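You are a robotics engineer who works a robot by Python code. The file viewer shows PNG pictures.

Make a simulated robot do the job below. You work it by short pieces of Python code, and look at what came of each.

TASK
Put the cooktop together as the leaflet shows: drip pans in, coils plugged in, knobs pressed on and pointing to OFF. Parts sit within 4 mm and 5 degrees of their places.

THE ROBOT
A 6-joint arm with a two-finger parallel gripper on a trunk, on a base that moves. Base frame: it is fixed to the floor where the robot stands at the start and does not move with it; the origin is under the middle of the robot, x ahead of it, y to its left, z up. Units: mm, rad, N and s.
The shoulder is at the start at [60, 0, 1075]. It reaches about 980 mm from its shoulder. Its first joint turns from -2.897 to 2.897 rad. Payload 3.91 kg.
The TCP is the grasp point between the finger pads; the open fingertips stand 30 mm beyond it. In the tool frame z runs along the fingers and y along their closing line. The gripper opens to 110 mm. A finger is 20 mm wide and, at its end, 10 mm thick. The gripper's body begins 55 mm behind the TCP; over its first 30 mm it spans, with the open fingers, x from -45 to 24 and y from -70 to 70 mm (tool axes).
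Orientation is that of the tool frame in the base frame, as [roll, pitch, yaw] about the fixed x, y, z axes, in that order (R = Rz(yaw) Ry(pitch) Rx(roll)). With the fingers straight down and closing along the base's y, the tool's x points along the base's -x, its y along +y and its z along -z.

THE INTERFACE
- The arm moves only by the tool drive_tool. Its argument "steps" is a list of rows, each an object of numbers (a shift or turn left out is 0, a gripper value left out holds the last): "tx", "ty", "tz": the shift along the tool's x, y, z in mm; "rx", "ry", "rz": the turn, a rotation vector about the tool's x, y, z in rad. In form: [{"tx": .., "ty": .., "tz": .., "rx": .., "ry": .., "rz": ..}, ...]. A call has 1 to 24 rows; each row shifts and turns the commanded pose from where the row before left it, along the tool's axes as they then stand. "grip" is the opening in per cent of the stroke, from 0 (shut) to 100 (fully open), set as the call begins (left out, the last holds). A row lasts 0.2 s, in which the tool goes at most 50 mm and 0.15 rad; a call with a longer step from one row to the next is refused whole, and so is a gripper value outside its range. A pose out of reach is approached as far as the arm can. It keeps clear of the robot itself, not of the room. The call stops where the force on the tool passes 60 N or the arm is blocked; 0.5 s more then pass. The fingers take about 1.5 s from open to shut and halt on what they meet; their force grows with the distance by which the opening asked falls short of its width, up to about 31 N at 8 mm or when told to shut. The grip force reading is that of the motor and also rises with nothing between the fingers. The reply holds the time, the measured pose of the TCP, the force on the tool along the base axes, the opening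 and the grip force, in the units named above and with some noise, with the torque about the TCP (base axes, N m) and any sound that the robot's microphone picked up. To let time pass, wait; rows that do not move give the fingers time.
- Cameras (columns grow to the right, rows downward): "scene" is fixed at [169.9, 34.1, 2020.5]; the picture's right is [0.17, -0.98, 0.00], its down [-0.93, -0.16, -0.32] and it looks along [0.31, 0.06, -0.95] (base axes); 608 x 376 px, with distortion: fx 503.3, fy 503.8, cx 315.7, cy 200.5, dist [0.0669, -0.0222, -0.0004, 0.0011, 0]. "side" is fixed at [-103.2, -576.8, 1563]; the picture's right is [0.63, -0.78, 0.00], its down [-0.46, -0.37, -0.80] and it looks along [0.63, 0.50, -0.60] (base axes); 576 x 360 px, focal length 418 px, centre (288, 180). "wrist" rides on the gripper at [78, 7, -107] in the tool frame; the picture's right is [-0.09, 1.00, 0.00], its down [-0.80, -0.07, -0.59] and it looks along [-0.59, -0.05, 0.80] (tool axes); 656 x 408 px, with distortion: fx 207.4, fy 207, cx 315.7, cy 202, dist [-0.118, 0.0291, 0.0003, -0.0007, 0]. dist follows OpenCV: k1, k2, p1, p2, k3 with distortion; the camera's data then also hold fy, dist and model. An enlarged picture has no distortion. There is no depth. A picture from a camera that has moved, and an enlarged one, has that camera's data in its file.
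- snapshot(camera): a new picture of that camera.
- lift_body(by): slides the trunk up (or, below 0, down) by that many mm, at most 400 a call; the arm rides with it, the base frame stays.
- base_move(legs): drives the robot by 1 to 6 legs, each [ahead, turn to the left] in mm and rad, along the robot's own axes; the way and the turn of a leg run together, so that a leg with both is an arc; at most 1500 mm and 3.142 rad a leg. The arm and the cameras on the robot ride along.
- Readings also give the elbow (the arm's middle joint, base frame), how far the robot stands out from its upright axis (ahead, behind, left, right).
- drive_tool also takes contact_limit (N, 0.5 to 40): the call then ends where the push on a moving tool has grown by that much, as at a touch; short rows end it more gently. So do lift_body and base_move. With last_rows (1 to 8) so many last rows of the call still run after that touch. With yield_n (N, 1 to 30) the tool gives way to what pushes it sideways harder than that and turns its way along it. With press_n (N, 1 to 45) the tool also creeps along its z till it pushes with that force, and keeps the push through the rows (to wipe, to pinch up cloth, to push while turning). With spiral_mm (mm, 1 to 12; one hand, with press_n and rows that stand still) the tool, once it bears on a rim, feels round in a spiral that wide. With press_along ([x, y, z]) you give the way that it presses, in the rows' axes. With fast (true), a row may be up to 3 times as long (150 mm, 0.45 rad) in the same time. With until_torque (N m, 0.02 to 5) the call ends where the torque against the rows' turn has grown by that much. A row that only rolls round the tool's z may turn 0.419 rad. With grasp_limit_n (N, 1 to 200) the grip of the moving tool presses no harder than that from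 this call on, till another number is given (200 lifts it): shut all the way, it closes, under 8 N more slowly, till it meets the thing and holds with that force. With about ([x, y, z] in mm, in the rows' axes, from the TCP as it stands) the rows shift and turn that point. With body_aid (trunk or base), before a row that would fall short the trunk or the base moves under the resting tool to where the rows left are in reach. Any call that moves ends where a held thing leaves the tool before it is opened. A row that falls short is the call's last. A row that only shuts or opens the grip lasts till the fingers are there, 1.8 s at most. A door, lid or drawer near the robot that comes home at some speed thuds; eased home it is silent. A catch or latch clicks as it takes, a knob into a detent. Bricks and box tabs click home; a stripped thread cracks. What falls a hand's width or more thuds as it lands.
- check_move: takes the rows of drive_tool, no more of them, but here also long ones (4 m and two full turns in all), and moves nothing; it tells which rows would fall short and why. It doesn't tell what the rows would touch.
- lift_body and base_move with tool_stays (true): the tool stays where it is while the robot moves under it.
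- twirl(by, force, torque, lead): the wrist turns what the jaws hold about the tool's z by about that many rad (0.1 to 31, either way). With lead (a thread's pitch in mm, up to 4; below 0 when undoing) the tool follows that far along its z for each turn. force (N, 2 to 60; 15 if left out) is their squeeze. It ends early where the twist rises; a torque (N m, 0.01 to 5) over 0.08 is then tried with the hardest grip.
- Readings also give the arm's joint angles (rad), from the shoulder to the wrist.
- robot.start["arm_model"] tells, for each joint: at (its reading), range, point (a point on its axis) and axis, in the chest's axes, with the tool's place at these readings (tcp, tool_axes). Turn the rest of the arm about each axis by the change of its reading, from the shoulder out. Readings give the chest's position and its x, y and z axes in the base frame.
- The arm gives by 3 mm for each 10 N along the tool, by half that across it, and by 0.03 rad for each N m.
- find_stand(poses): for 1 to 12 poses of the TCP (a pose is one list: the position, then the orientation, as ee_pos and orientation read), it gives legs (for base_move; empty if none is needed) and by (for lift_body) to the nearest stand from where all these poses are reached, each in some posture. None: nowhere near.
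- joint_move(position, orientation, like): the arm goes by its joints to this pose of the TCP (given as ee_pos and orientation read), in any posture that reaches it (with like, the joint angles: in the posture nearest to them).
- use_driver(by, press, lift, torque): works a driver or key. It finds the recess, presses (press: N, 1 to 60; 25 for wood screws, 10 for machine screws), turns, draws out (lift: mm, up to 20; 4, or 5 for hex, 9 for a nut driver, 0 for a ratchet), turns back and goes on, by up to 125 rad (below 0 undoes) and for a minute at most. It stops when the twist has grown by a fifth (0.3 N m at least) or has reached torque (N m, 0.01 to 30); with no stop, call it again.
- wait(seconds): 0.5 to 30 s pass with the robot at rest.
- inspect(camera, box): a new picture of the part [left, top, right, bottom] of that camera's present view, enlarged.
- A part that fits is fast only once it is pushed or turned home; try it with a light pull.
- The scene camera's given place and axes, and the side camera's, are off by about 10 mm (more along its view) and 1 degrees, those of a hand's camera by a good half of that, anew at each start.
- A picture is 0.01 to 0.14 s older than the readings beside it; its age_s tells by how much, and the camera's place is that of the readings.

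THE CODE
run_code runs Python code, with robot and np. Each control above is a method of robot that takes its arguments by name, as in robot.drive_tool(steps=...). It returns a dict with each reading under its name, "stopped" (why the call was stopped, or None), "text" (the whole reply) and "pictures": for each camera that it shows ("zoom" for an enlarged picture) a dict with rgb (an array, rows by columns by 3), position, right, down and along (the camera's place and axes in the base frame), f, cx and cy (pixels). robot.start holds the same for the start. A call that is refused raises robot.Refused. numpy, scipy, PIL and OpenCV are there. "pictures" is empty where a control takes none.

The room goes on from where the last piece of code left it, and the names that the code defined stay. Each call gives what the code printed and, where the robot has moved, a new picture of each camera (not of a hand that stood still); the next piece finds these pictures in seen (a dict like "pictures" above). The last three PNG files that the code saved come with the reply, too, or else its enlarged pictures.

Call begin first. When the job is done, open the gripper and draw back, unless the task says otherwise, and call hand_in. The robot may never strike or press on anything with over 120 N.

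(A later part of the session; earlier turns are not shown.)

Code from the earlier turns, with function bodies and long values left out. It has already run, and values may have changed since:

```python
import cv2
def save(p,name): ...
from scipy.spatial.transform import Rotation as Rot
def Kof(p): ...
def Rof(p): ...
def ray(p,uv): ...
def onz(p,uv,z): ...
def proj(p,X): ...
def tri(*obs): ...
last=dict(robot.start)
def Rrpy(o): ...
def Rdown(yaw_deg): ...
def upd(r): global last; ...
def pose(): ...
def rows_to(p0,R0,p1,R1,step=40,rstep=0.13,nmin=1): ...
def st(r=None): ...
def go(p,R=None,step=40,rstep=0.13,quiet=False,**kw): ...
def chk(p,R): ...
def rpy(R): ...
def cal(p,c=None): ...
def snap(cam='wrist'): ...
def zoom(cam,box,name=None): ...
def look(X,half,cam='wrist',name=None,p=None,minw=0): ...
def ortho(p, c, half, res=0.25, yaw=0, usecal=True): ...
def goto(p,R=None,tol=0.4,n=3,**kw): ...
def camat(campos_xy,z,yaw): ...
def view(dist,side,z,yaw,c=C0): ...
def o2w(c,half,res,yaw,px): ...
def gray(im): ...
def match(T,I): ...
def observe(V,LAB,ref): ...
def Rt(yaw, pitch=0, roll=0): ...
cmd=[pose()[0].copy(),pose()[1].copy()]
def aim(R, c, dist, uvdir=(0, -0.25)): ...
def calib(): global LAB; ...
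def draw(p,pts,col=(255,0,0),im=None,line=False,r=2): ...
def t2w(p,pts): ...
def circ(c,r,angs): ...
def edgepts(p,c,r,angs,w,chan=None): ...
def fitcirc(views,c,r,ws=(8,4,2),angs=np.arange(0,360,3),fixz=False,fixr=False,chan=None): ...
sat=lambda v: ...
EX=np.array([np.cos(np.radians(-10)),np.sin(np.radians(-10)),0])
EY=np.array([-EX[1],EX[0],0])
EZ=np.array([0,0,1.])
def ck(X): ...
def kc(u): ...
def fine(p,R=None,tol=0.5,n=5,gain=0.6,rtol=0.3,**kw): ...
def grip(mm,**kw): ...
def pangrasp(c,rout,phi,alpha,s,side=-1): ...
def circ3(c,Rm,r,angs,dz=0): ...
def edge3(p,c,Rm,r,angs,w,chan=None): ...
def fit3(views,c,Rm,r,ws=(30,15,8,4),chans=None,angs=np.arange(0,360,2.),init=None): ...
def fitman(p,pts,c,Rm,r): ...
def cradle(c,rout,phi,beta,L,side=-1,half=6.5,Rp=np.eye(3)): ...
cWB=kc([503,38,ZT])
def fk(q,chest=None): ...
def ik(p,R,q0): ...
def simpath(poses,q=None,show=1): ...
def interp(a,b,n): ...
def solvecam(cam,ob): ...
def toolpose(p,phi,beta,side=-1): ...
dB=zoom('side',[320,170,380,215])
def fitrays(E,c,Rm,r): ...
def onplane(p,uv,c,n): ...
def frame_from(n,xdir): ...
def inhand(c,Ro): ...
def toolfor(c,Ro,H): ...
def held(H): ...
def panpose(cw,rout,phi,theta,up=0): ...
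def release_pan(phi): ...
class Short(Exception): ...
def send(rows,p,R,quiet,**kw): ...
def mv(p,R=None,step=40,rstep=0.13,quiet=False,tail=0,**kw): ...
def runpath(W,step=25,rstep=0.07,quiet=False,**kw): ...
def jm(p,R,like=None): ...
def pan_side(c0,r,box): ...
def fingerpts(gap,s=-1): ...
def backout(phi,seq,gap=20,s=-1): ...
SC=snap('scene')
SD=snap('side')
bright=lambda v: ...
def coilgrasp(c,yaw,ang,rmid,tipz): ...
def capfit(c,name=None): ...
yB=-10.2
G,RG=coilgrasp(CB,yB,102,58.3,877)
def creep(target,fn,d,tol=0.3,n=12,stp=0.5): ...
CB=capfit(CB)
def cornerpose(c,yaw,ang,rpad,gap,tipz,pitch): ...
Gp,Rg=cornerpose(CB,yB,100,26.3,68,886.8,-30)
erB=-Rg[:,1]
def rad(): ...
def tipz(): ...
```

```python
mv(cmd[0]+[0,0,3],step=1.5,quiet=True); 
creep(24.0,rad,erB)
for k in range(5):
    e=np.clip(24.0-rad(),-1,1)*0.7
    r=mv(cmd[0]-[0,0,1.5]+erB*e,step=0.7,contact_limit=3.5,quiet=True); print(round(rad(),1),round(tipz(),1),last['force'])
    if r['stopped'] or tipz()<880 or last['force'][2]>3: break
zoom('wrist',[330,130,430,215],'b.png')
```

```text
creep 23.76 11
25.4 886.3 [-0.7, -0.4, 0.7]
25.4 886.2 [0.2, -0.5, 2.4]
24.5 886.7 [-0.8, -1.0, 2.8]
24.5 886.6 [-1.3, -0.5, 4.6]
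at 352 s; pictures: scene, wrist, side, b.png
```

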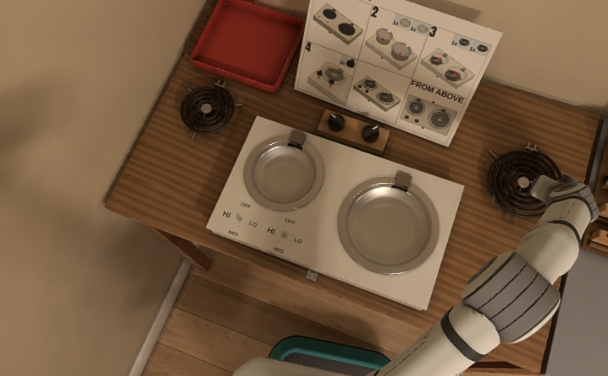

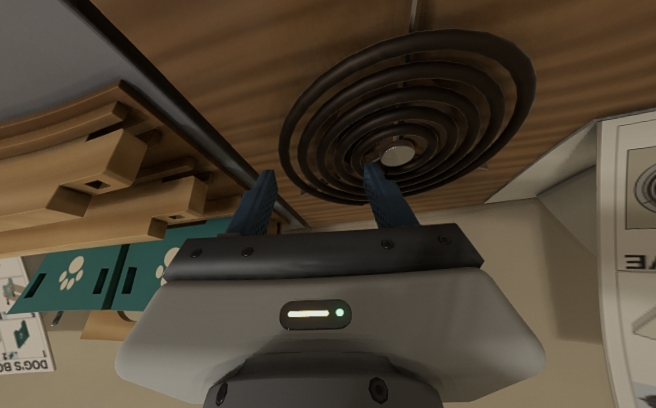

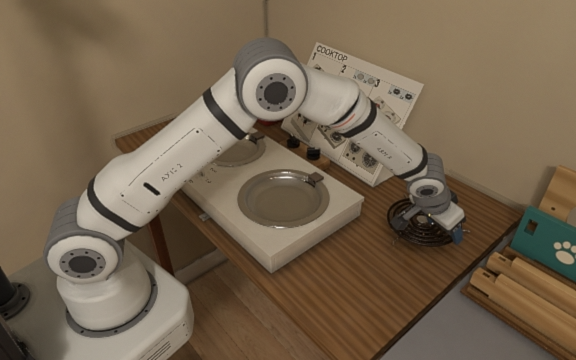

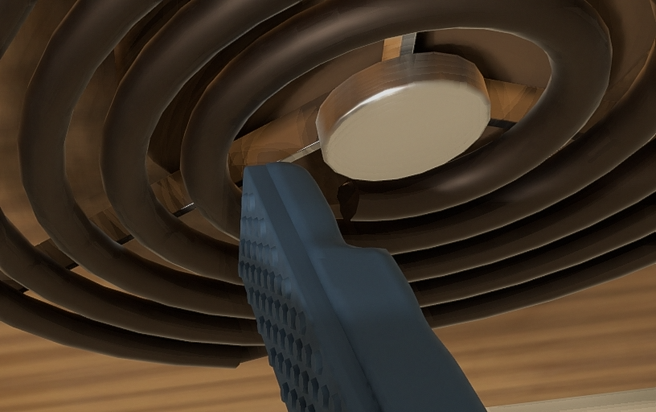

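```python
mv(cmd[0]+[0,0,30],step=8,quiet=True)
CB=np.array([672.5,-347.3,886.5])
def dirv(a): return np.array([np.cos(np.radians(a)),np.sin(np.radians(a)),0])
G=CB-dirv(yB)*101; G[2]=871.5+30; RG=Rdown(yB)
mv(G+[0,0,50],RG,grip=24/1.1); fine(G+[0,0,25],RG,n=3)
w=look(G-[0,0,22],25,minw=60,name='a.png')
o=ortho(w,[G[0],G[1],879],30,0.1,yB); cv2.drawMarker(o,(300,300),(255,0,0)); save(o,'b.png')
zoom('side',[375,205,425,255],'c.png')
```

```text
t 354.7 pos [573.5, -329.6, 950.7] yaw -10.12 tilt 0.26 F [0.4, 0.4, -0.3] M [0.01, -0.01, 0.0] gap 24.3 0.0 stop None 
   err [ 0.4  -0.19 -0.8  -0.26  0.05  0.08]
t 357.0 pos [573.2, -327.2, 926.4] yaw -10.29 tilt 0.06 F [0.7, -0.6, 0.5] M [-0.02, -0.02, -0.05] gap 24.3 0.1 stop None 
   fine err [ 0.1   2.21 -0.1 ] [ 0.03  0.05 -0.09] 2
at 357 s; pictures: scene, wrist, side, a.png, b.png, c.png
```

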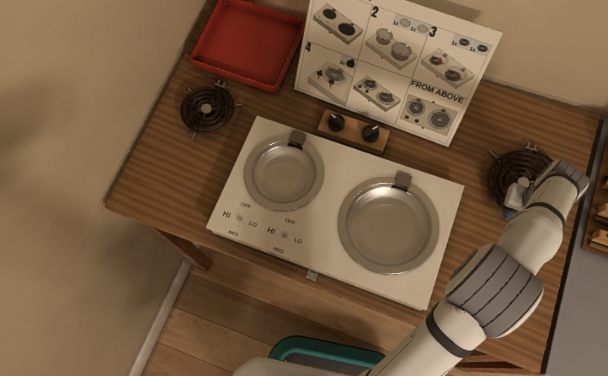

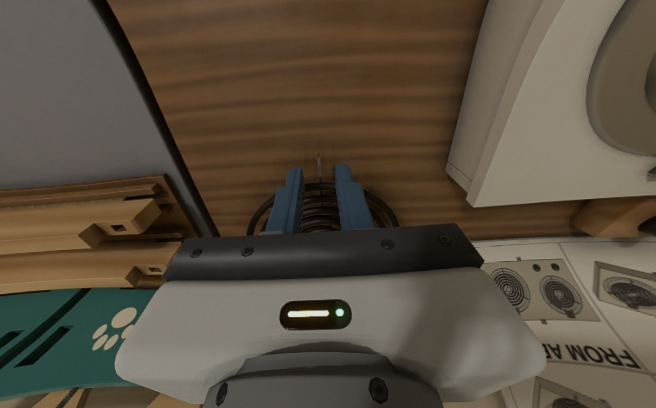

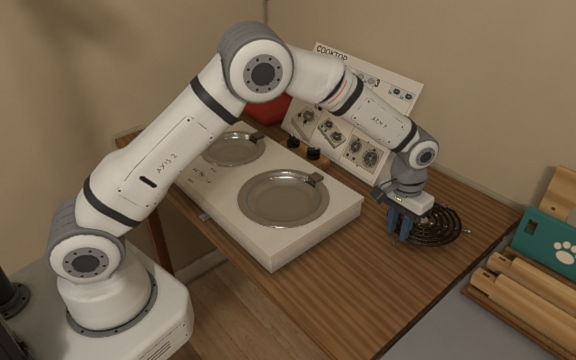

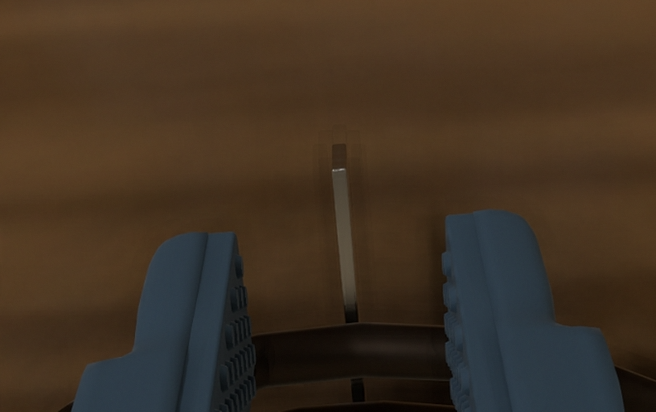

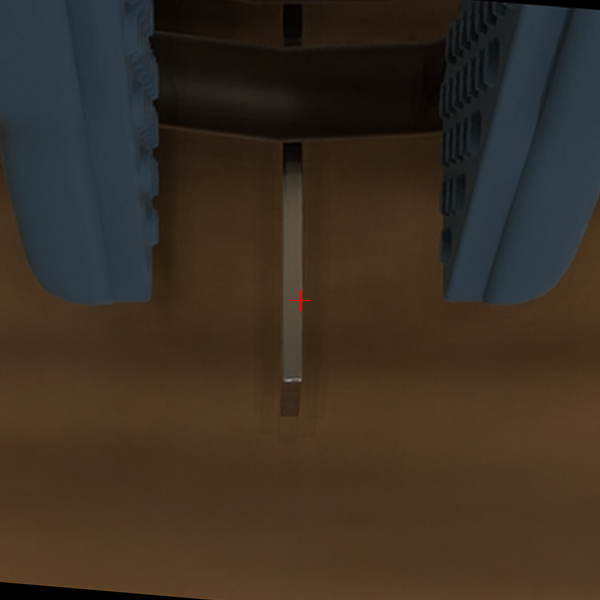

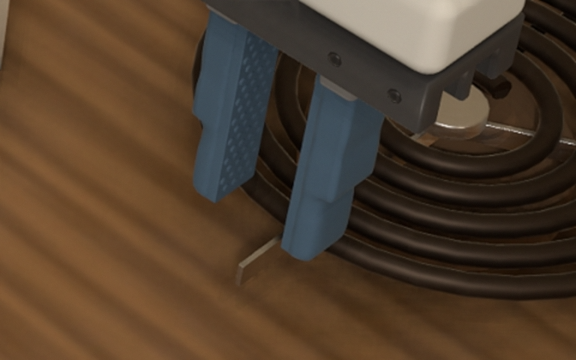

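```python
G=G+EY*0.5
fine(G+[0,0,18],RG,n=2)
r=mv(cmd[0]-[0,0,18],step=1.5,contact_limit=3.5)
if not r['stopped']:
    upd(robot.wait(seconds=2)); print(last['mean force']); F0=np.array(last['mean force'])
    grip(0); upd(robot.wait(seconds=1)); st()
    zoom('side',[375,190,475,255],'a.png')
    mv(cmd[0]+[0,0,12],step=2); upd(robot.wait(seconds=3)); st(); print(last['mean force'])
    zoom('side',[375,190,475,255],'b.png')
```

```text
t 358.7 pos [572.5, -329.4, 920.0] yaw -10.29 tilt 0.06 F [0.9, -0.3, -0.4] M [-0.02, -0.02, -0.01] gap 24.3 0.0 stop None 
   fine err [-0.68 -0.48  0.5 ] [ 0.03  0.05 -0.09] 1
t 360.3 pos [573.4, -328.8, 915.7] yaw -10.18 tilt 0.09 F [0.2, -0.1, 1.4] M [0.03, -0.02, 0.01] gap 24.2 0.0 stop stopped in row 5: the force on the tool changed by as much as was asked; the commanded pose now lies on the row's line, as far along as the tool got 
   err [ 1.02  0.15 12.58 -0.05  0.08 -0.08]
at 360 s; pictures: scene, wrist, side
```

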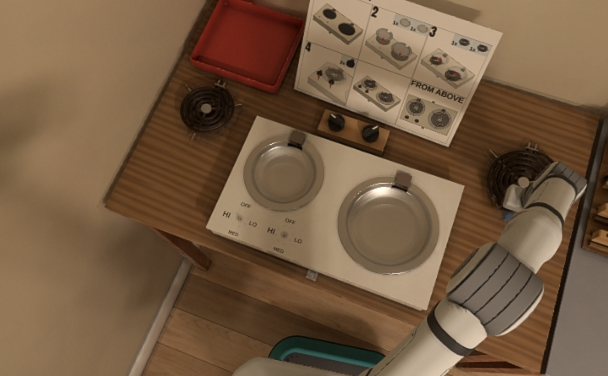

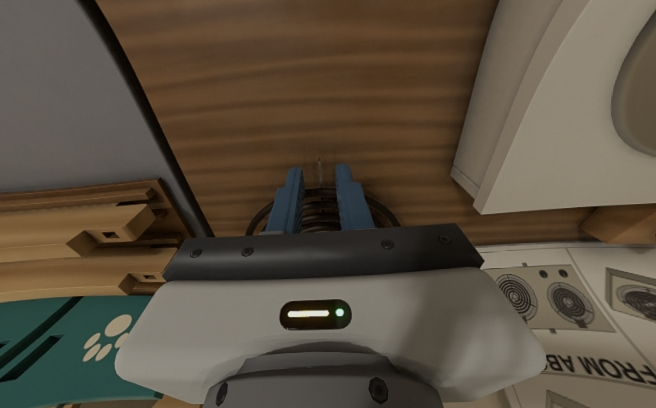

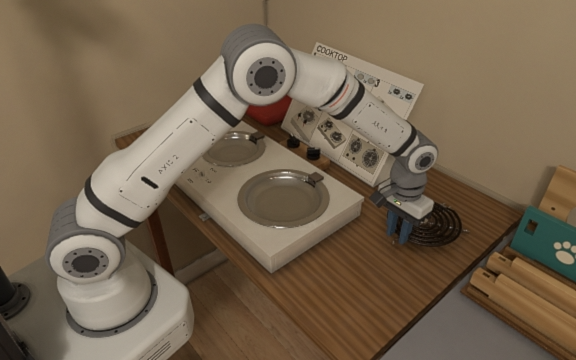

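```python
mv(cmd[0]+[0,0,3]-dirv(yB)*4.5,step=2)
r=mv(cmd[0]-[0,0,17],step=1.5,contact_limit=3.5); print((CB-pose()[0])@dirv(yB))
if not r['stopped']:
    upd(robot.wait(seconds=3)); print(last['mean force']); F0=np.array(last['mean force'])
    grip(0); upd(robot.wait(seconds=1)); st()
    zoom('side',[375,190,475,255],'a.png')
    mv(cmd[0]+[0,0,12],step=2); upd(robot.wait(seconds=3)); st(); print(last['mean force'])
    zoom('side',[375,190,475,255],'b.png')
```

```text
t 361.1 pos [568.9, -328.0, 918.8] yaw -10.29 tilt 0.15 F [-0.7, -0.1, -0.2] M [0.01, 0.0, 0.0] gap 24.2 0.0 stop None 
   err [-0.07  0.    0.1  -0.06  0.01 -0.11]
t 363.8 pos [567.5, -327.7, 902.5] yaw -10.29 tilt 0.15 F [0.0, -0.3, -0.3] M [0.03, -0.01, 0.05] gap 24.2 0.1 stop None 
   err [-1.47  0.3   0.8  -0.06  0.01 -0.11]
106.81139974703423
[0.16, -0.14, -0.03]
t 367.6 pos [567.6, -327.8, 902.3] yaw -10.29 tilt 0.15 F [0.0, 0.3, -0.4] M [-0.02, -0.01, 0.0] gap 1.6 30.9 stop None 
t 368.6 pos [567.6, -327.8, 902.3] yaw -10.29 tilt 0.15 F [-0.3, -0.3, -0.2] M [-0.03, 0.03, -0.02] gap 1.6 30.9 stop None 
t 370.3 pos [567.6, -326.5, 913.9] yaw -10.23 tilt 0.30 F [1.2, 0.0, -1.1] M [0.02, 0.17, -0.04] gap 1.6 30.9 stop None 
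   err [-1.37  1.5   0.2   0.05  0.28 -0.06]
t 373.3 pos [567.8, -326.5, 913.8] yaw -10.23 tilt 0.19 F [-0.5, -0.1, -2.1] M [0.02, 0.1, 0.04] gap 1.6 30.3 stop None 
[-0.19, 0.07, -1.18]
at 373 s; pictures: scene, wrist, side, a.png, b.png
```

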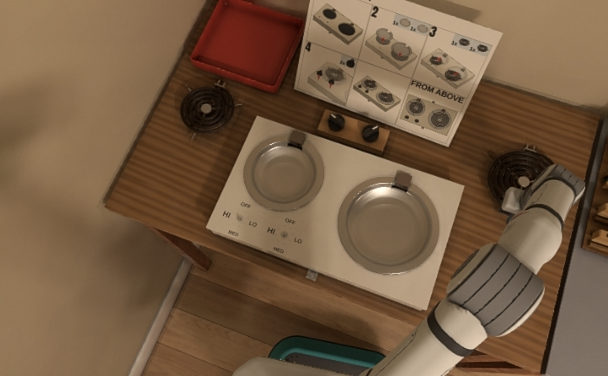

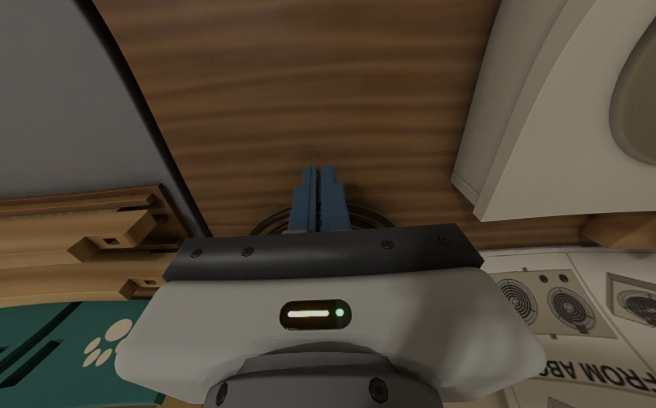

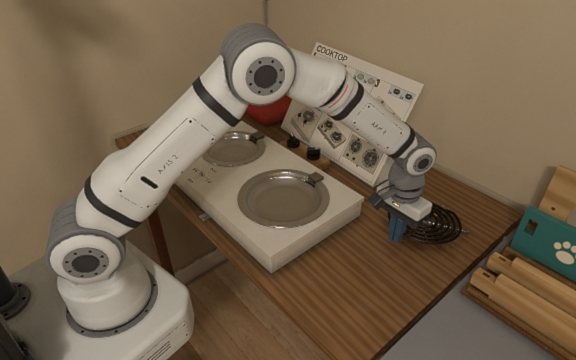

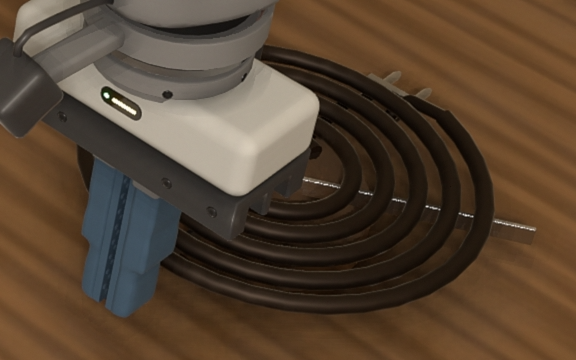

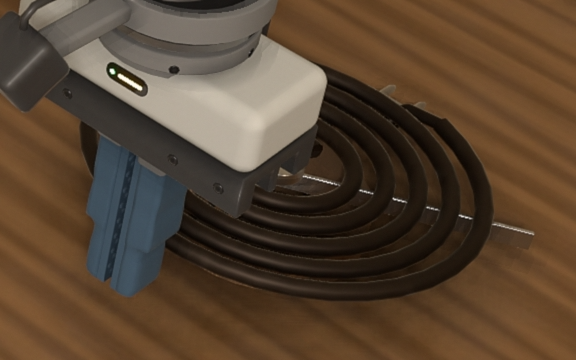

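```python
mv(cmd[0]-[0,0,8],step=2)
print('leaflet low corner',ck(onz(cal(dB),(472,137),852)),'top corner',ck(tri((cal(SC),(502,32)),(cal(SD),(423,85)))[0]))
def flat(c,rout,phi,gam,L,gap,side,zb):
    """lower pad passes through the disc's lower outer edge (height zb), tip L beyond it"""
    er=dirv(phi); g=np.radians(gam)
    tz=-er*np.cos(g)-EZ*np.sin(g); up=-er*np.sin(g)+EZ*np.cos(g)
    tx=side*np.array([-er[1],er[0],0]); R=np.array([tx,np.cross(tz,tx),tz]).T
    tip=np.array([c[0],c[1],zb])+er*rout+L*tz+up*gap/2
    return tip-30*tz,R
for side in(-1,1):
    print('side',side)
    g=flat(CB,94,202,28,22,24,side,878)
    q=simpath(interp((np.array([600,-280,1000.]),Rdown(-10 if side<0 else -10)),(g[0]+[0,0,80],g[1]),10)+[g],q=np.array([.5,.6,0,1.4,0,1,-.3]),show=5)
    path=[flat(CB,94,202,12,22,8,side,907),flat(CB,94,202,8,22,8,side,990)]+[flat(CB*(1-t)+t*(cWB-EX*18),94,202+50*t,6,22,8,side,990) for t in (.25,.5,.75,1)]+[flat(cWB-EX*18,94,252,4,22,8,side,930)]
    simpath(path,q)
```

```text
t 374.3 pos [568.4, -327.2, 906.1] yaw -10.29 tilt 0.27 F [-1.2, -0.4, 1.0] M [0.0, -0.12, -0.06] gap 1.6 30.8 stop None 
   err [-0.57  0.8   0.4  -0.1  -0.22 -0.11]
leaflet low corner [764.3  -41.36 852.  ] top corner [ 914.8   -43.68 1114.1 ]
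side -1
0 [ 598. -290.  997.] [ 30.  38.   0.  85.   8.  56. -19.] wrist [ 583. -308. 1201.] 
5 [ 590. -342.  983.] [ 44.  40.   0.  90.  49.  53. -34.] wrist [ 486. -414. 1145.] 
10 [ 584. -383.  892.] [ 52.  54.   0.  94.  87.  58. -53.] wrist [ 416. -451.  989.] 
0 [ 579. -385.  913.] [ 54.  57.   0.  94.  96.  73. -61.] wrist [ 393. -460.  955.] 
1 [ 579. -385.  995.] [ 54.  49.   0.  96.  97.  76. -56.] wrist [ 390. -461. 1024.] 
2 [ 542. -330.  995.] [ 55.  48.   0. 101.  88.  84. -59.] wrist [ 374. -445. 1016.] 
3 [ 509. -271.  995.] [ 54.  46.   0. 106.  78.  90. -62.] wrist [ 370. -420. 1016.] 
4 [ 480. -209.  995.] [ 51.  44.   0. 110.  69.  93. -66.] wrist [ 376. -385. 1016.] 
5 [ 453. -143.  995.] [ 46.  42.   0. 116.  62.  94. -70.] wrist [ 390. -337. 1016.] 
6 [ 453. -144.  935.] [ 46.  51.   0. 113.  62.  93. -76.] wrist [ 390. -338.  949.] 
side 1
0 [ 598. -290.  997.] [ 28.  35.   0.  90.  -1.  48. -28.] wrist [ 576. -276. 1201.] 
5 [ 590. -342.  983.] [  40.   32.    0.  107.   81.   23. -170.] wrist [ 454. -330. 1136.] 
6 [ 589. -352.  981.] [  43.   34.    0.  107.   89.   31. -192.] wrist [ 437. -356. 1118.] BAD
7 [ 587. -362.  978.] [  46.   37.    0.  105.   90.   41. -206.] wrist [ 424. -385. 1100.] BAD
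8 [ 586. -373.  975.] [  49.   41.    0.  101.   87.   50. -216.] wrist [ 418. -417. 1084.] BAD
9 [ 584. -383.  972.] [  52.   45.    0.   95.   83.   59. -224.] wrist [ 416. -451. 1069.] BAD
10 [ 584. -383.  892.] [  52.   54.    0.   94.   87.   58. -233.] wrist [ 416. -451.  989.] BAD
0 [ 579. -385.  913.] [  54.   57.    0.   94.   96.   73. -241.] wrist [ 393. -460.  955.] BAD
1 [ 579. -385.  995.] [  54.   49.    0.   96.   97.   76. -236.] wrist [ 390. -461. 1024.] BAD
2 [ 542. -330.  995.] [  55.   48.    0.  101.   88.   84. -239.] wrist [ 374. -445. 1016.] BAD
3 [ 509. -271.  995.] [  54.   46.    0.  106.   78.   90. -242.] wrist [ 370. -420. 1016.] BAD
4 [ 480. -209.  995.] [  51.   44.    0.  110.   69.   93. -246.] wrist [ 376. -385. 1016.] BAD
5 [ 453. -143.  995.] [  46.   42.    0.  116.   62.   94. -250.] wrist [ 390. -337. 1016.] BAD
6 [ 453. -144.  935.] [  46.   51.    0.  113.   62.   93. -256.] wrist [ 390. -338.  949.] BAD
at 374 s; pictures: scene, wrist, side
```

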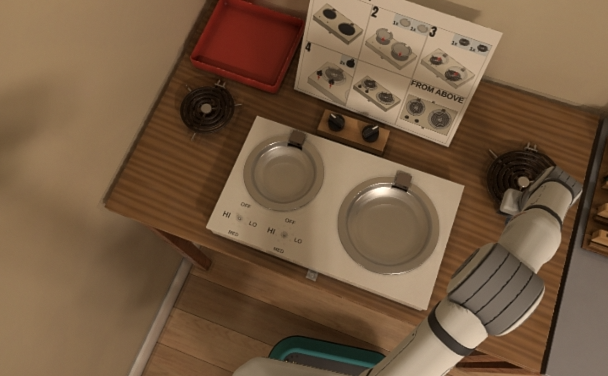

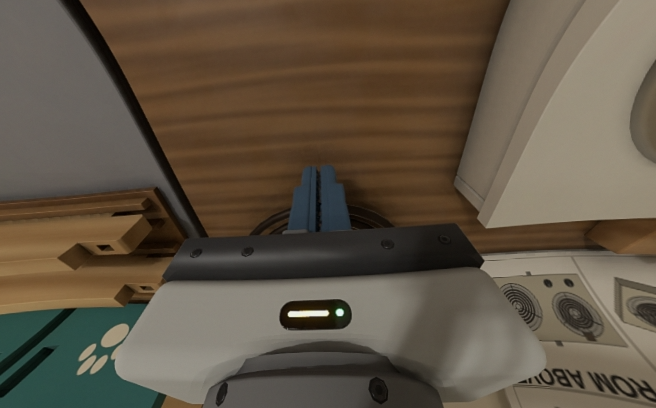

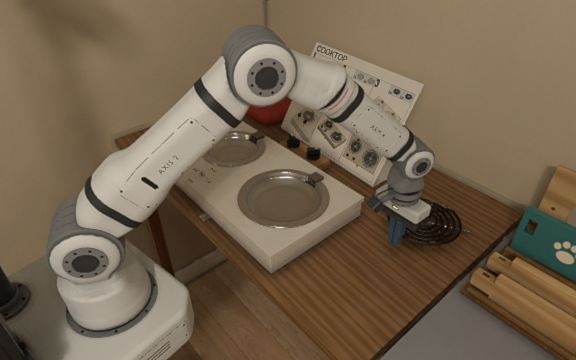

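```python
P0,R0=cmd[0].copy(),cmd[1].copy(); cc=np.array([CB[0],CB[1],0.])
W=[]
for a_ in np.linspace(0,-50,11)[1:]:
    Q=Rot.from_euler('z',a_,degrees=True).as_matrix(); W.append((cc+Q@(P0-cc),Q@R0))
runpath(W,step=4,rstep=0.04,contact_limit=6)
mv(cmd[0]-[0,0,3],step=1.5); grip(14); mv(cmd[0]+[0,0,60],step=10)
mv([560,-230,1030],Rdown(-20)); upd(robot.wait(seconds=0.5))
ss=zoom('scene',[470,135,580,230],'a.png'); ds=zoom('side',[375,185,475,255],'b.png'); w=look(CB,115,name='c.png')
```

```text
t 381.5 pos [622.3, -255.5, 907.3] yaw -60.54 tilt 0.11 F [1.1, 0.0, -0.7] M [0.11, 0.03, 0.11] gap 1.6 31.1 stop None 
   err [ 1.56  0.09  1.6  -0.05 -0.03 -0.36]
t 382.7 pos [621.3, -255.2, 906.0] yaw -60.42 tilt 0.40 F [-0.2, -0.2, 0.5] M [-0.1, -0.12, 0.12] gap 1.6 30.8 stop None 
   err [ 0.56  0.39  3.3  -0.32 -0.25 -0.25]
t 383.5 pos [622.9, -256.1, 903.2] yaw -60.42 tilt 0.40 F [-0.5, 0.4, -0.1] M [-0.02, 0.03, -0.02] gap 13.6 0.1 stop None 
t 385.2 pos [622.2, -253.8, 961.0] yaw -60.42 tilt 0.40 F [-0.3, 0.0, 0.2] M [0.07, 0.02, -0.03] gap 13.6 0.1 stop None 
   err [ 1.46  1.79 -1.7  -0.32 -0.25 -0.25]
t 386.8 pos [559.9, -228.5, 1030.0] yaw -20.20 tilt 0.45 F [-0.4, -0.7, 0.2] M [0.01, -0.01, -0.01] gap 13.6 0.1 stop None 
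   err [-0.1   1.5   0.   -0.45  0.04 -0.2 ]
at 387 s; pictures: scene, wrist, side, a.png, b.png, c.png
```

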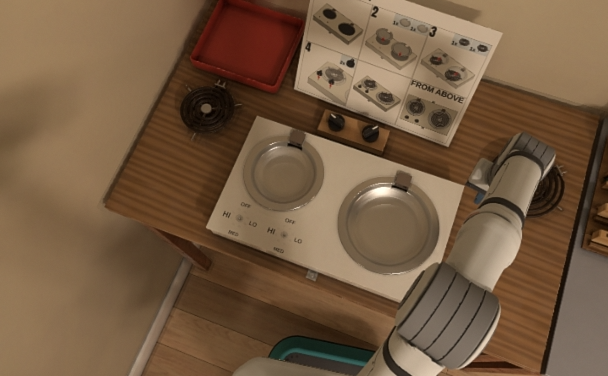

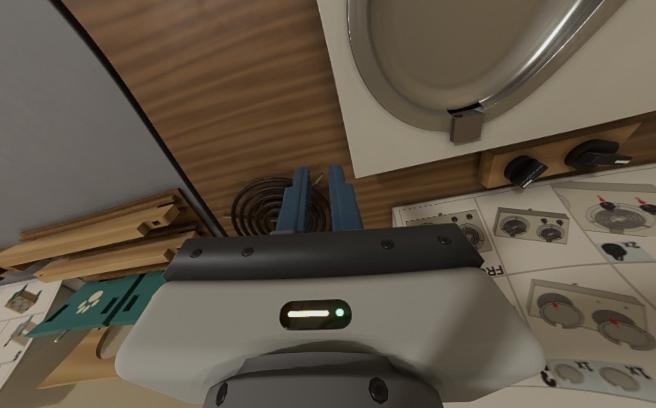

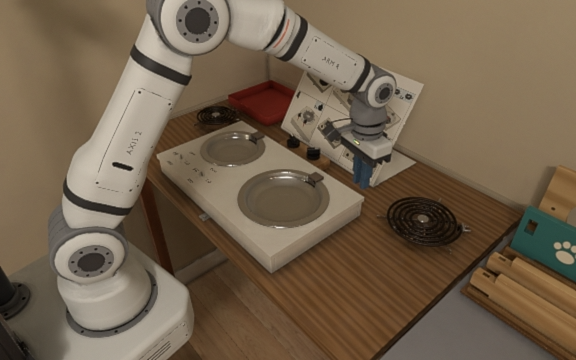

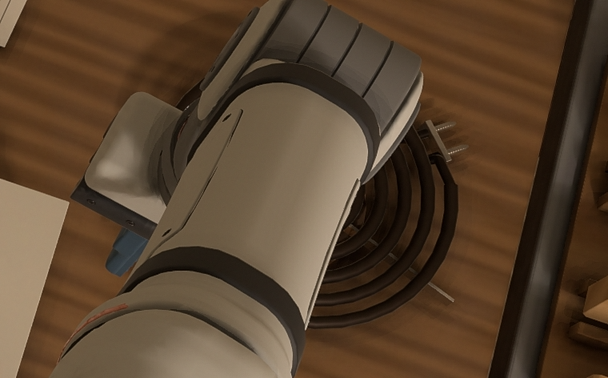

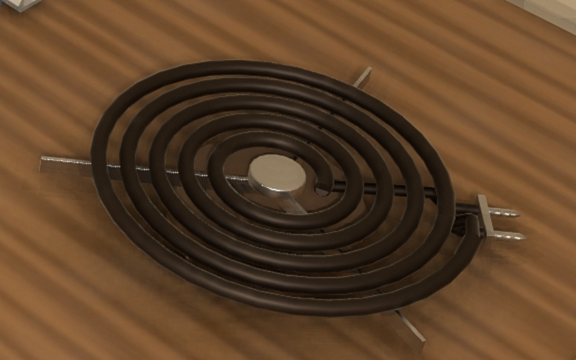

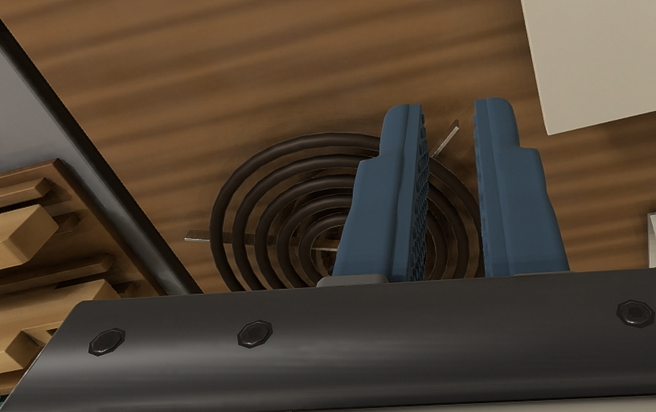

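```python
c=onz(cal(ds),(277,172),886.5); print(c, [onz(cal(ds),u,879) for u in[(41,157),(424,341),(370,68)]])
CB=np.array([(c[0]+672.5)/2,(c[1]-347.3)/2,886.5])
G,RG=flat(CB,94,202,28,22,28,-1,876.5); pre=G-RG[:,2]*40
simpath(interp(pose(),(pre+[0,0,70],RG),8),show=3)
mv(pre+[0,0,70],RG,step=20,rstep=0.06,grip=28/1.1); fine(pre,RG,step=10,n=3,contact_limit=5)
w=zoom('wrist',[260,40,460,235],'a.png'); save(draw(w,circ([CB[0],CB[1],882.5],89,np.arange(0,361,3)),line=True),'a.png')
zoom('side',[350,185,475,290],'b.png')
```

```text
[ 672.15 -349.17  886.5 ] [array([ 619.38, -254.14,  879.  ]), array([ 618.98, -443.68,  879.  ]), array([ 783.2 , -349.31,  879.  ])]
0 [ 559. -250. 1024.] [29. 28.  0. 97.  9. 53. -9.] wrist [ 539. -268. 1227.] 
3 [ 556. -313. 1006.] [ 42.  33.   0.  98.  42.  50. -28.] wrist [ 468. -374. 1180.] 
6 [ 553. -376.  987.] [ 53.  40.   0.  98.  72.  57. -42.] wrist [ 402. -448. 1106.] 
7 [ 552. -397.  981.] [ 55.  43.   0.  97.  80.  61. -45.] wrist [ 384. -465. 1078.] 
t 393.0 pos [553.5, -394.6, 982.7] yaw -67.93 tilt 61.97 F [0.3, 0.5, -0.4] M [0.02, -0.02, 0.0] gap 27.2 0.1 stop None 
   err [ 1.53  2.26  1.3  -0.33 -0.1   0.07]
t 398.1 pos [552.2, -397.5, 910.7] yaw -67.93 tilt 62.03 F [0.3, 0.1, -0.4] M [0.01, 0.02, 0.02] gap 27.2 0.1 stop None 
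   fine err [ 0.23 -0.64 -0.7 ] [0.28 0.08 0.07] 2
at 398 s; pictures: scene, wrist, side, a.png, b.png
```

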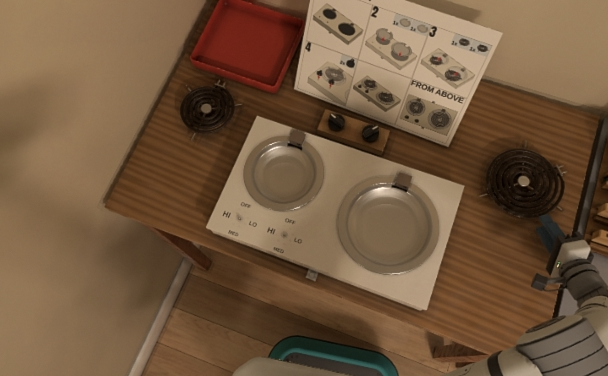

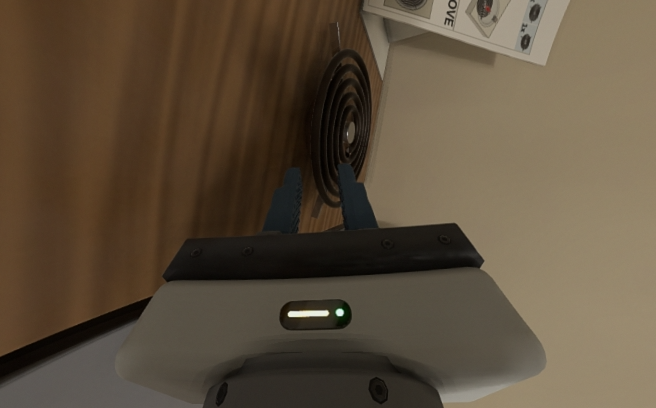

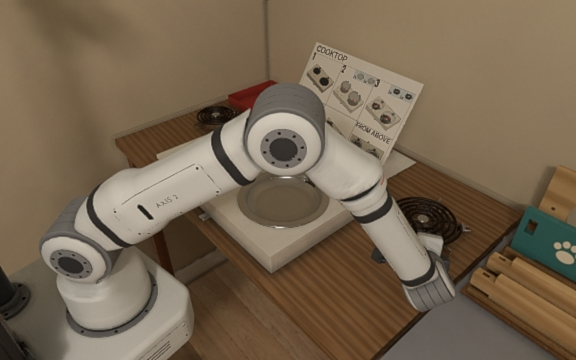

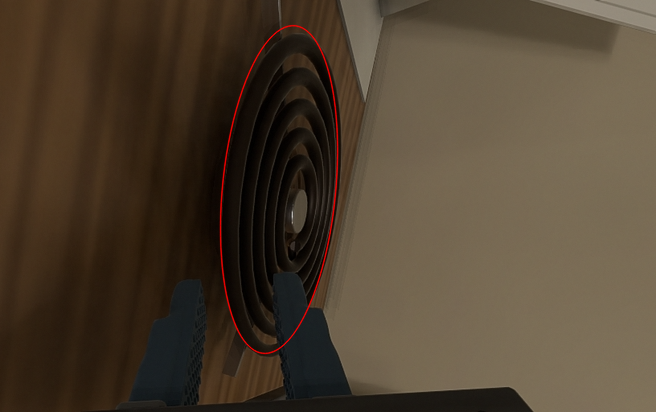

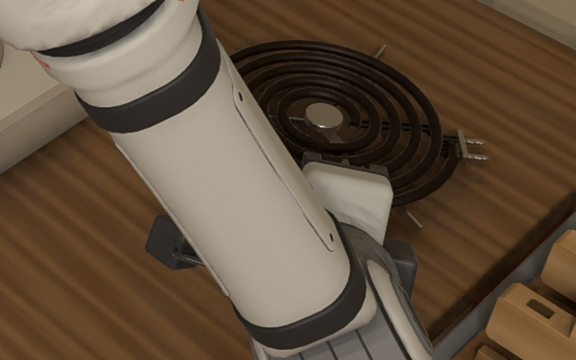

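```python
off=cmd[0]-pose()[0]
r=mv(G+off,step=2,contact_limit=4); print(G)
w=zoom('wrist',[260,40,460,235]); save(draw(w,circ([CB[0],CB[1],882.5],89,np.arange(0,361,3)),line=True),'a.png')
zoom('wrist',[270,130,380,230],'b.png')
zoom('scene',[470,135,590,260],'c.png')
```

```text
t 402.6 pos [584.3, -382.0, 891.6] yaw -67.93 tilt 62.03 F [1.0, -0.6, -0.1] M [0.01, 0.0, -0.01] gap 27.2 0.1 stop None 
   err [ 0.89  2.78 -0.03  0.03 -0.04 -0.08]
[ 584.71 -383.63  892.62]
at 403 s; pictures: scene, wrist, side, a.png, b.png, c.png
```

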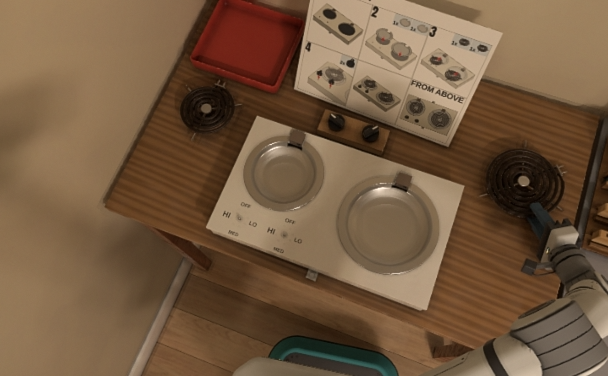

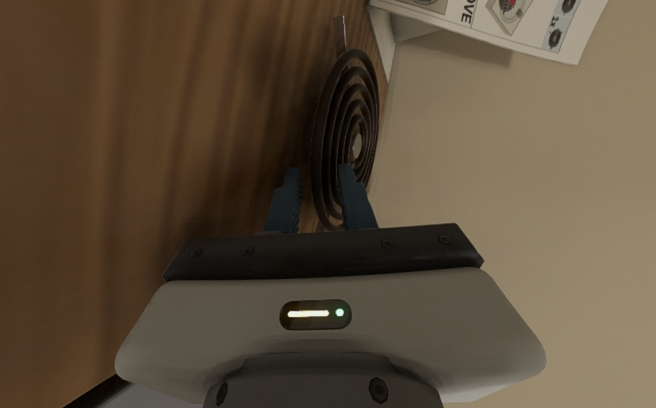

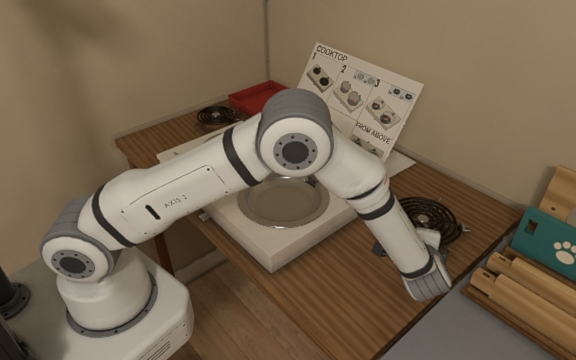

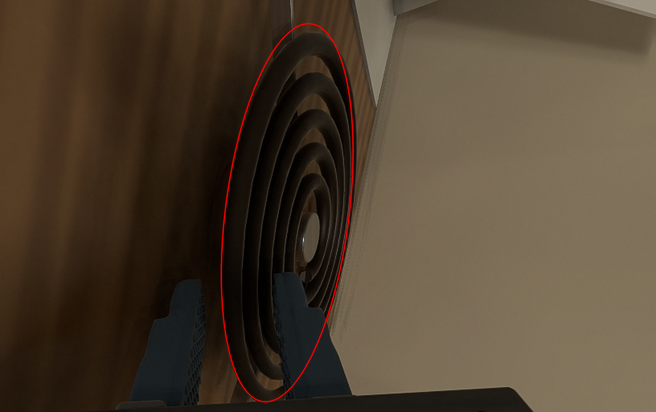

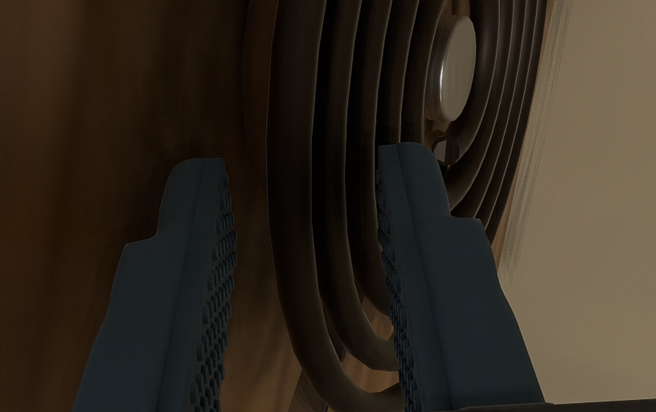

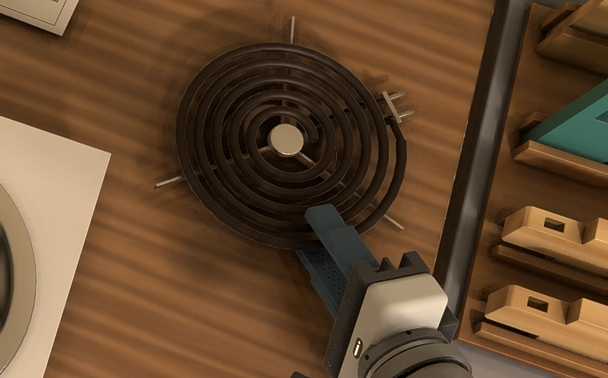

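```python
mv(cmd[0]+[0,0,1.5],step=1.5,quiet=True); grip(0); upd(robot.wait(seconds=0.5)); st()
zoom('wrist',[260,40,460,235],'a.png')
W=[]
for gam,lift in [(25,5),(22,10),(19,15),(16,21),(13,27),(11,32)]:
    tl=np.degrees(np.arctan(lift/144)); gap=8+22*np.tan(np.radians(max(0,gam-tl)))
    P,R=flat(CB,94-144*(1-np.cos(np.radians(tl))),202,gam,22,gap,-1,878.5+lift); W.append((P,R)); print(P,round(gap,1),'body low',(P+R@np.array([0,-70,-55]))[2].round(1))
print(pose()[0])
```

```text
t 403.5 pos [585.7, -382.5, 897.2] yaw -67.81 tilt 62.83 F [-1.3, 0.8, 3.8] M [0.19, -0.71, 0.07] gap 16.9 30.0 stop None 
t 404.0 pos [584.6, -383.6, 896.9] yaw -67.64 tilt 63.23 F [0.3, -0.2, 4.2] M [0.16, -0.67, 0.12] gap 16.4 30.8 stop None 
[ 581.93 -384.76  894.74] 17.3 body low 854.5
[ 581.25 -385.03  898.52] 15.2 body low 854.2
[ 580.85 -385.19  902.3 ] 13.1 body low 854.0
[ 580.84 -385.2   906.98] 11.0 body low 854.9
[ 581.16 -385.07  911.64] 8.9 body low 855.8
[ 581.78 -384.82  915.95] 8.0 body low 857.7
[ 584.6 -383.6  896.9]
at 404 s; pictures: scene, wrist, side, a.png
```

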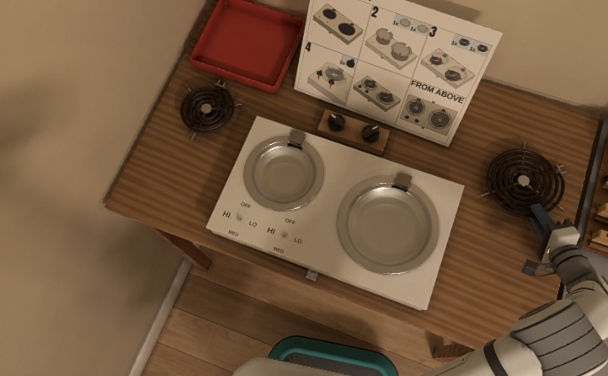

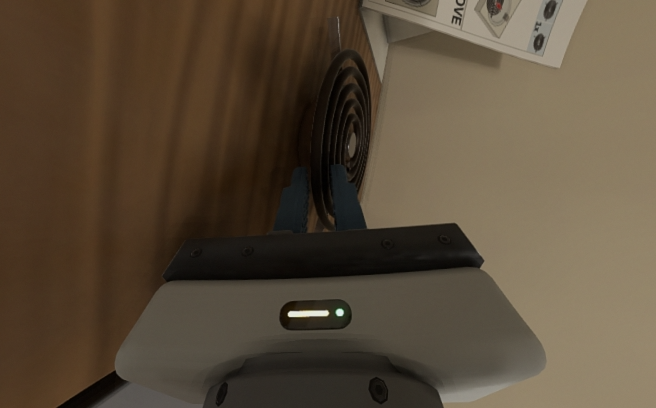

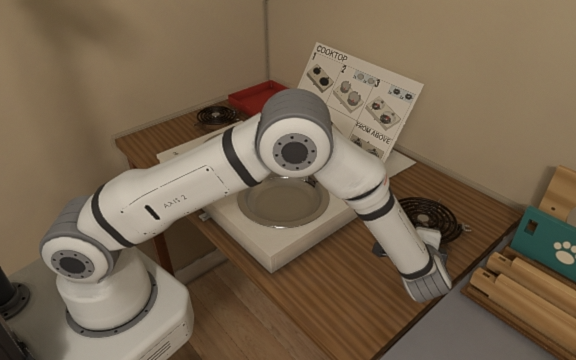

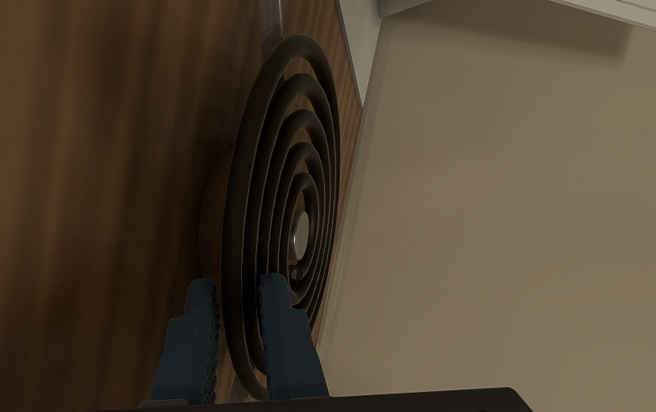

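```python
for P,R in W:
    r=mv(P+[1.5,1,4],R,step=2,rstep=0.02,contact_limit=12,quiet=True); st()
    if r['stopped']: break
mv(cmd[0]+[0,0,15],step=3); upd(robot.wait(seconds=2)); st(); print(last['mean force'])
a1=zoom('wrist',[240,0,440,235],'a.png')
zoom('scene',[470,135,590,260],'c.png')
```

```text
t 405.1 pos [584.7, -384.1, 901.5] yaw -68.22 tilt 66.04 F [-1.6, -0.2, 3.9] M [0.16, -0.56, 0.05] gap 14.1 31.1 stop None 
t 406.1 pos [584.6, -383.1, 904.8] yaw -67.81 tilt 69.08 F [-0.5, 0.4, 2.3] M [0.17, -0.55, 0.06] gap 12.0 30.9 stop None 
t 407.1 pos [584.4, -381.9, 909.0] yaw -68.33 tilt 72.06 F [0.7, 1.4, 2.0] M [0.19, -0.52, 0.04] gap 10.2 30.8 stop None 
t 408.0 pos [585.1, -382.9, 911.5] yaw -68.10 tilt 74.69 F [2.0, 1.8, 2.2] M [0.16, -0.49, 0.1] gap 8.5 31.0 stop None 
t 409.0 pos [583.0, -383.2, 917.0] yaw -68.27 tilt 76.41 F [0.9, 0.5, -2.8] M [-0.1, 0.19, -0.04] gap 7.7 30.8 stop None 
t 410.1 pos [584.3, -382.2, 919.3] yaw -68.22 tilt 78.36 F [0.3, -0.1, -4.2] M [-0.15, 0.32, -0.01] gap 7.7 30.6 stop None 
t 411.5 pos [584.6, -382.7, 932.9] yaw -68.22 tilt 78.87 F [-0.1, -0.5, -3.4] M [-0.09, 0.33, -0.02] gap 7.7 30.8 stop None 
   err [ 1.32  1.12 -2.05 -0.42 -0.03 -0.22]
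t 413.5 pos [584.7, -382.8, 932.7] yaw -68.22 tilt 78.87 F [0.4, 1.2, -3.3] M [-0.14, 0.38, 0.03] gap 7.7 31.3 stop None 
[-0.01, 0.04, -3.51]
at 413 s; pictures: scene, wrist, side, a.png, c.png
```

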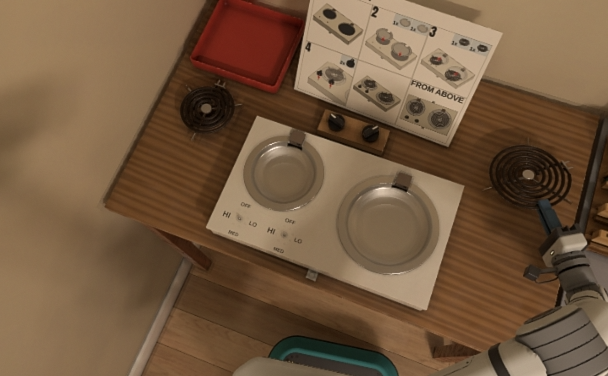

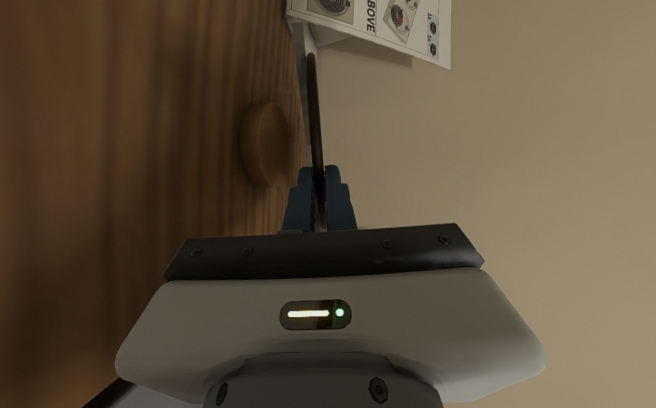

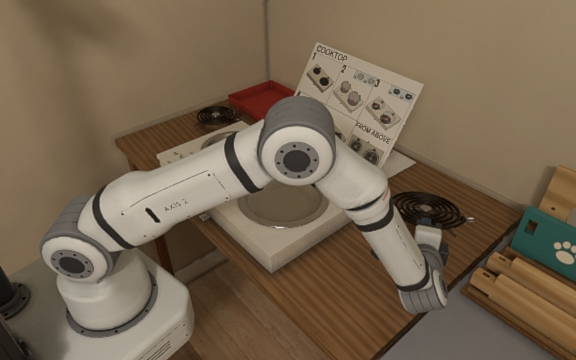

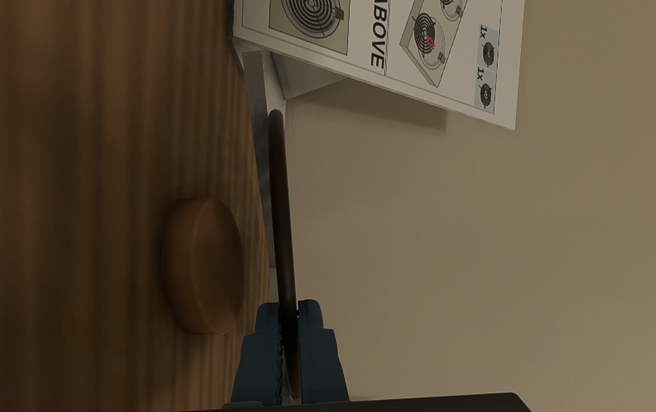

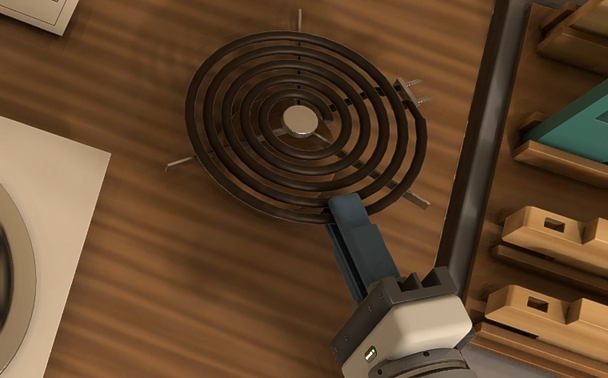

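```python
path=[flat(CB,94,202,8,22,8,-1,990)]+[flat(CB*(1-t)+t*(cWB-EX*20),94,202+50*t,6,22,8,-1,990) for t in (.25,.5,.75,1)]+[flat(cWB-EX*20,94,252,5,22,8,-1,970)]
runpath(path,step=9,rstep=0.035); upd(robot.wait(seconds=1)); st()
ss=zoom('scene',[335,155,455,285],'a.png'); ds=zoom('side',[220,140,340,215],'b.png'); a2=zoom('wrist',[240,0,440,235],'c.png')
```

```text
t 423.1 pos [453.7, -142.0, 973.4] yaw -18.37 tilt 84.83 F [-1.0, -0.1, -4.2] M [-0.34, 0.11, 0.01] gap 7.7 31.1 stop None 
   err [ 2.84  1.1  -1.28 -0.3  -0.38 -0.37]
t 424.1 pos [453.8, -142.5, 973.5] yaw -18.37 tilt 84.83 F [-0.8, 1.2, -3.9] M [-0.37, 0.17, -0.01] gap 7.7 31.1 stop None
at 424 s; pictures: scene, wrist, side, a.png, b.png, c.png
```

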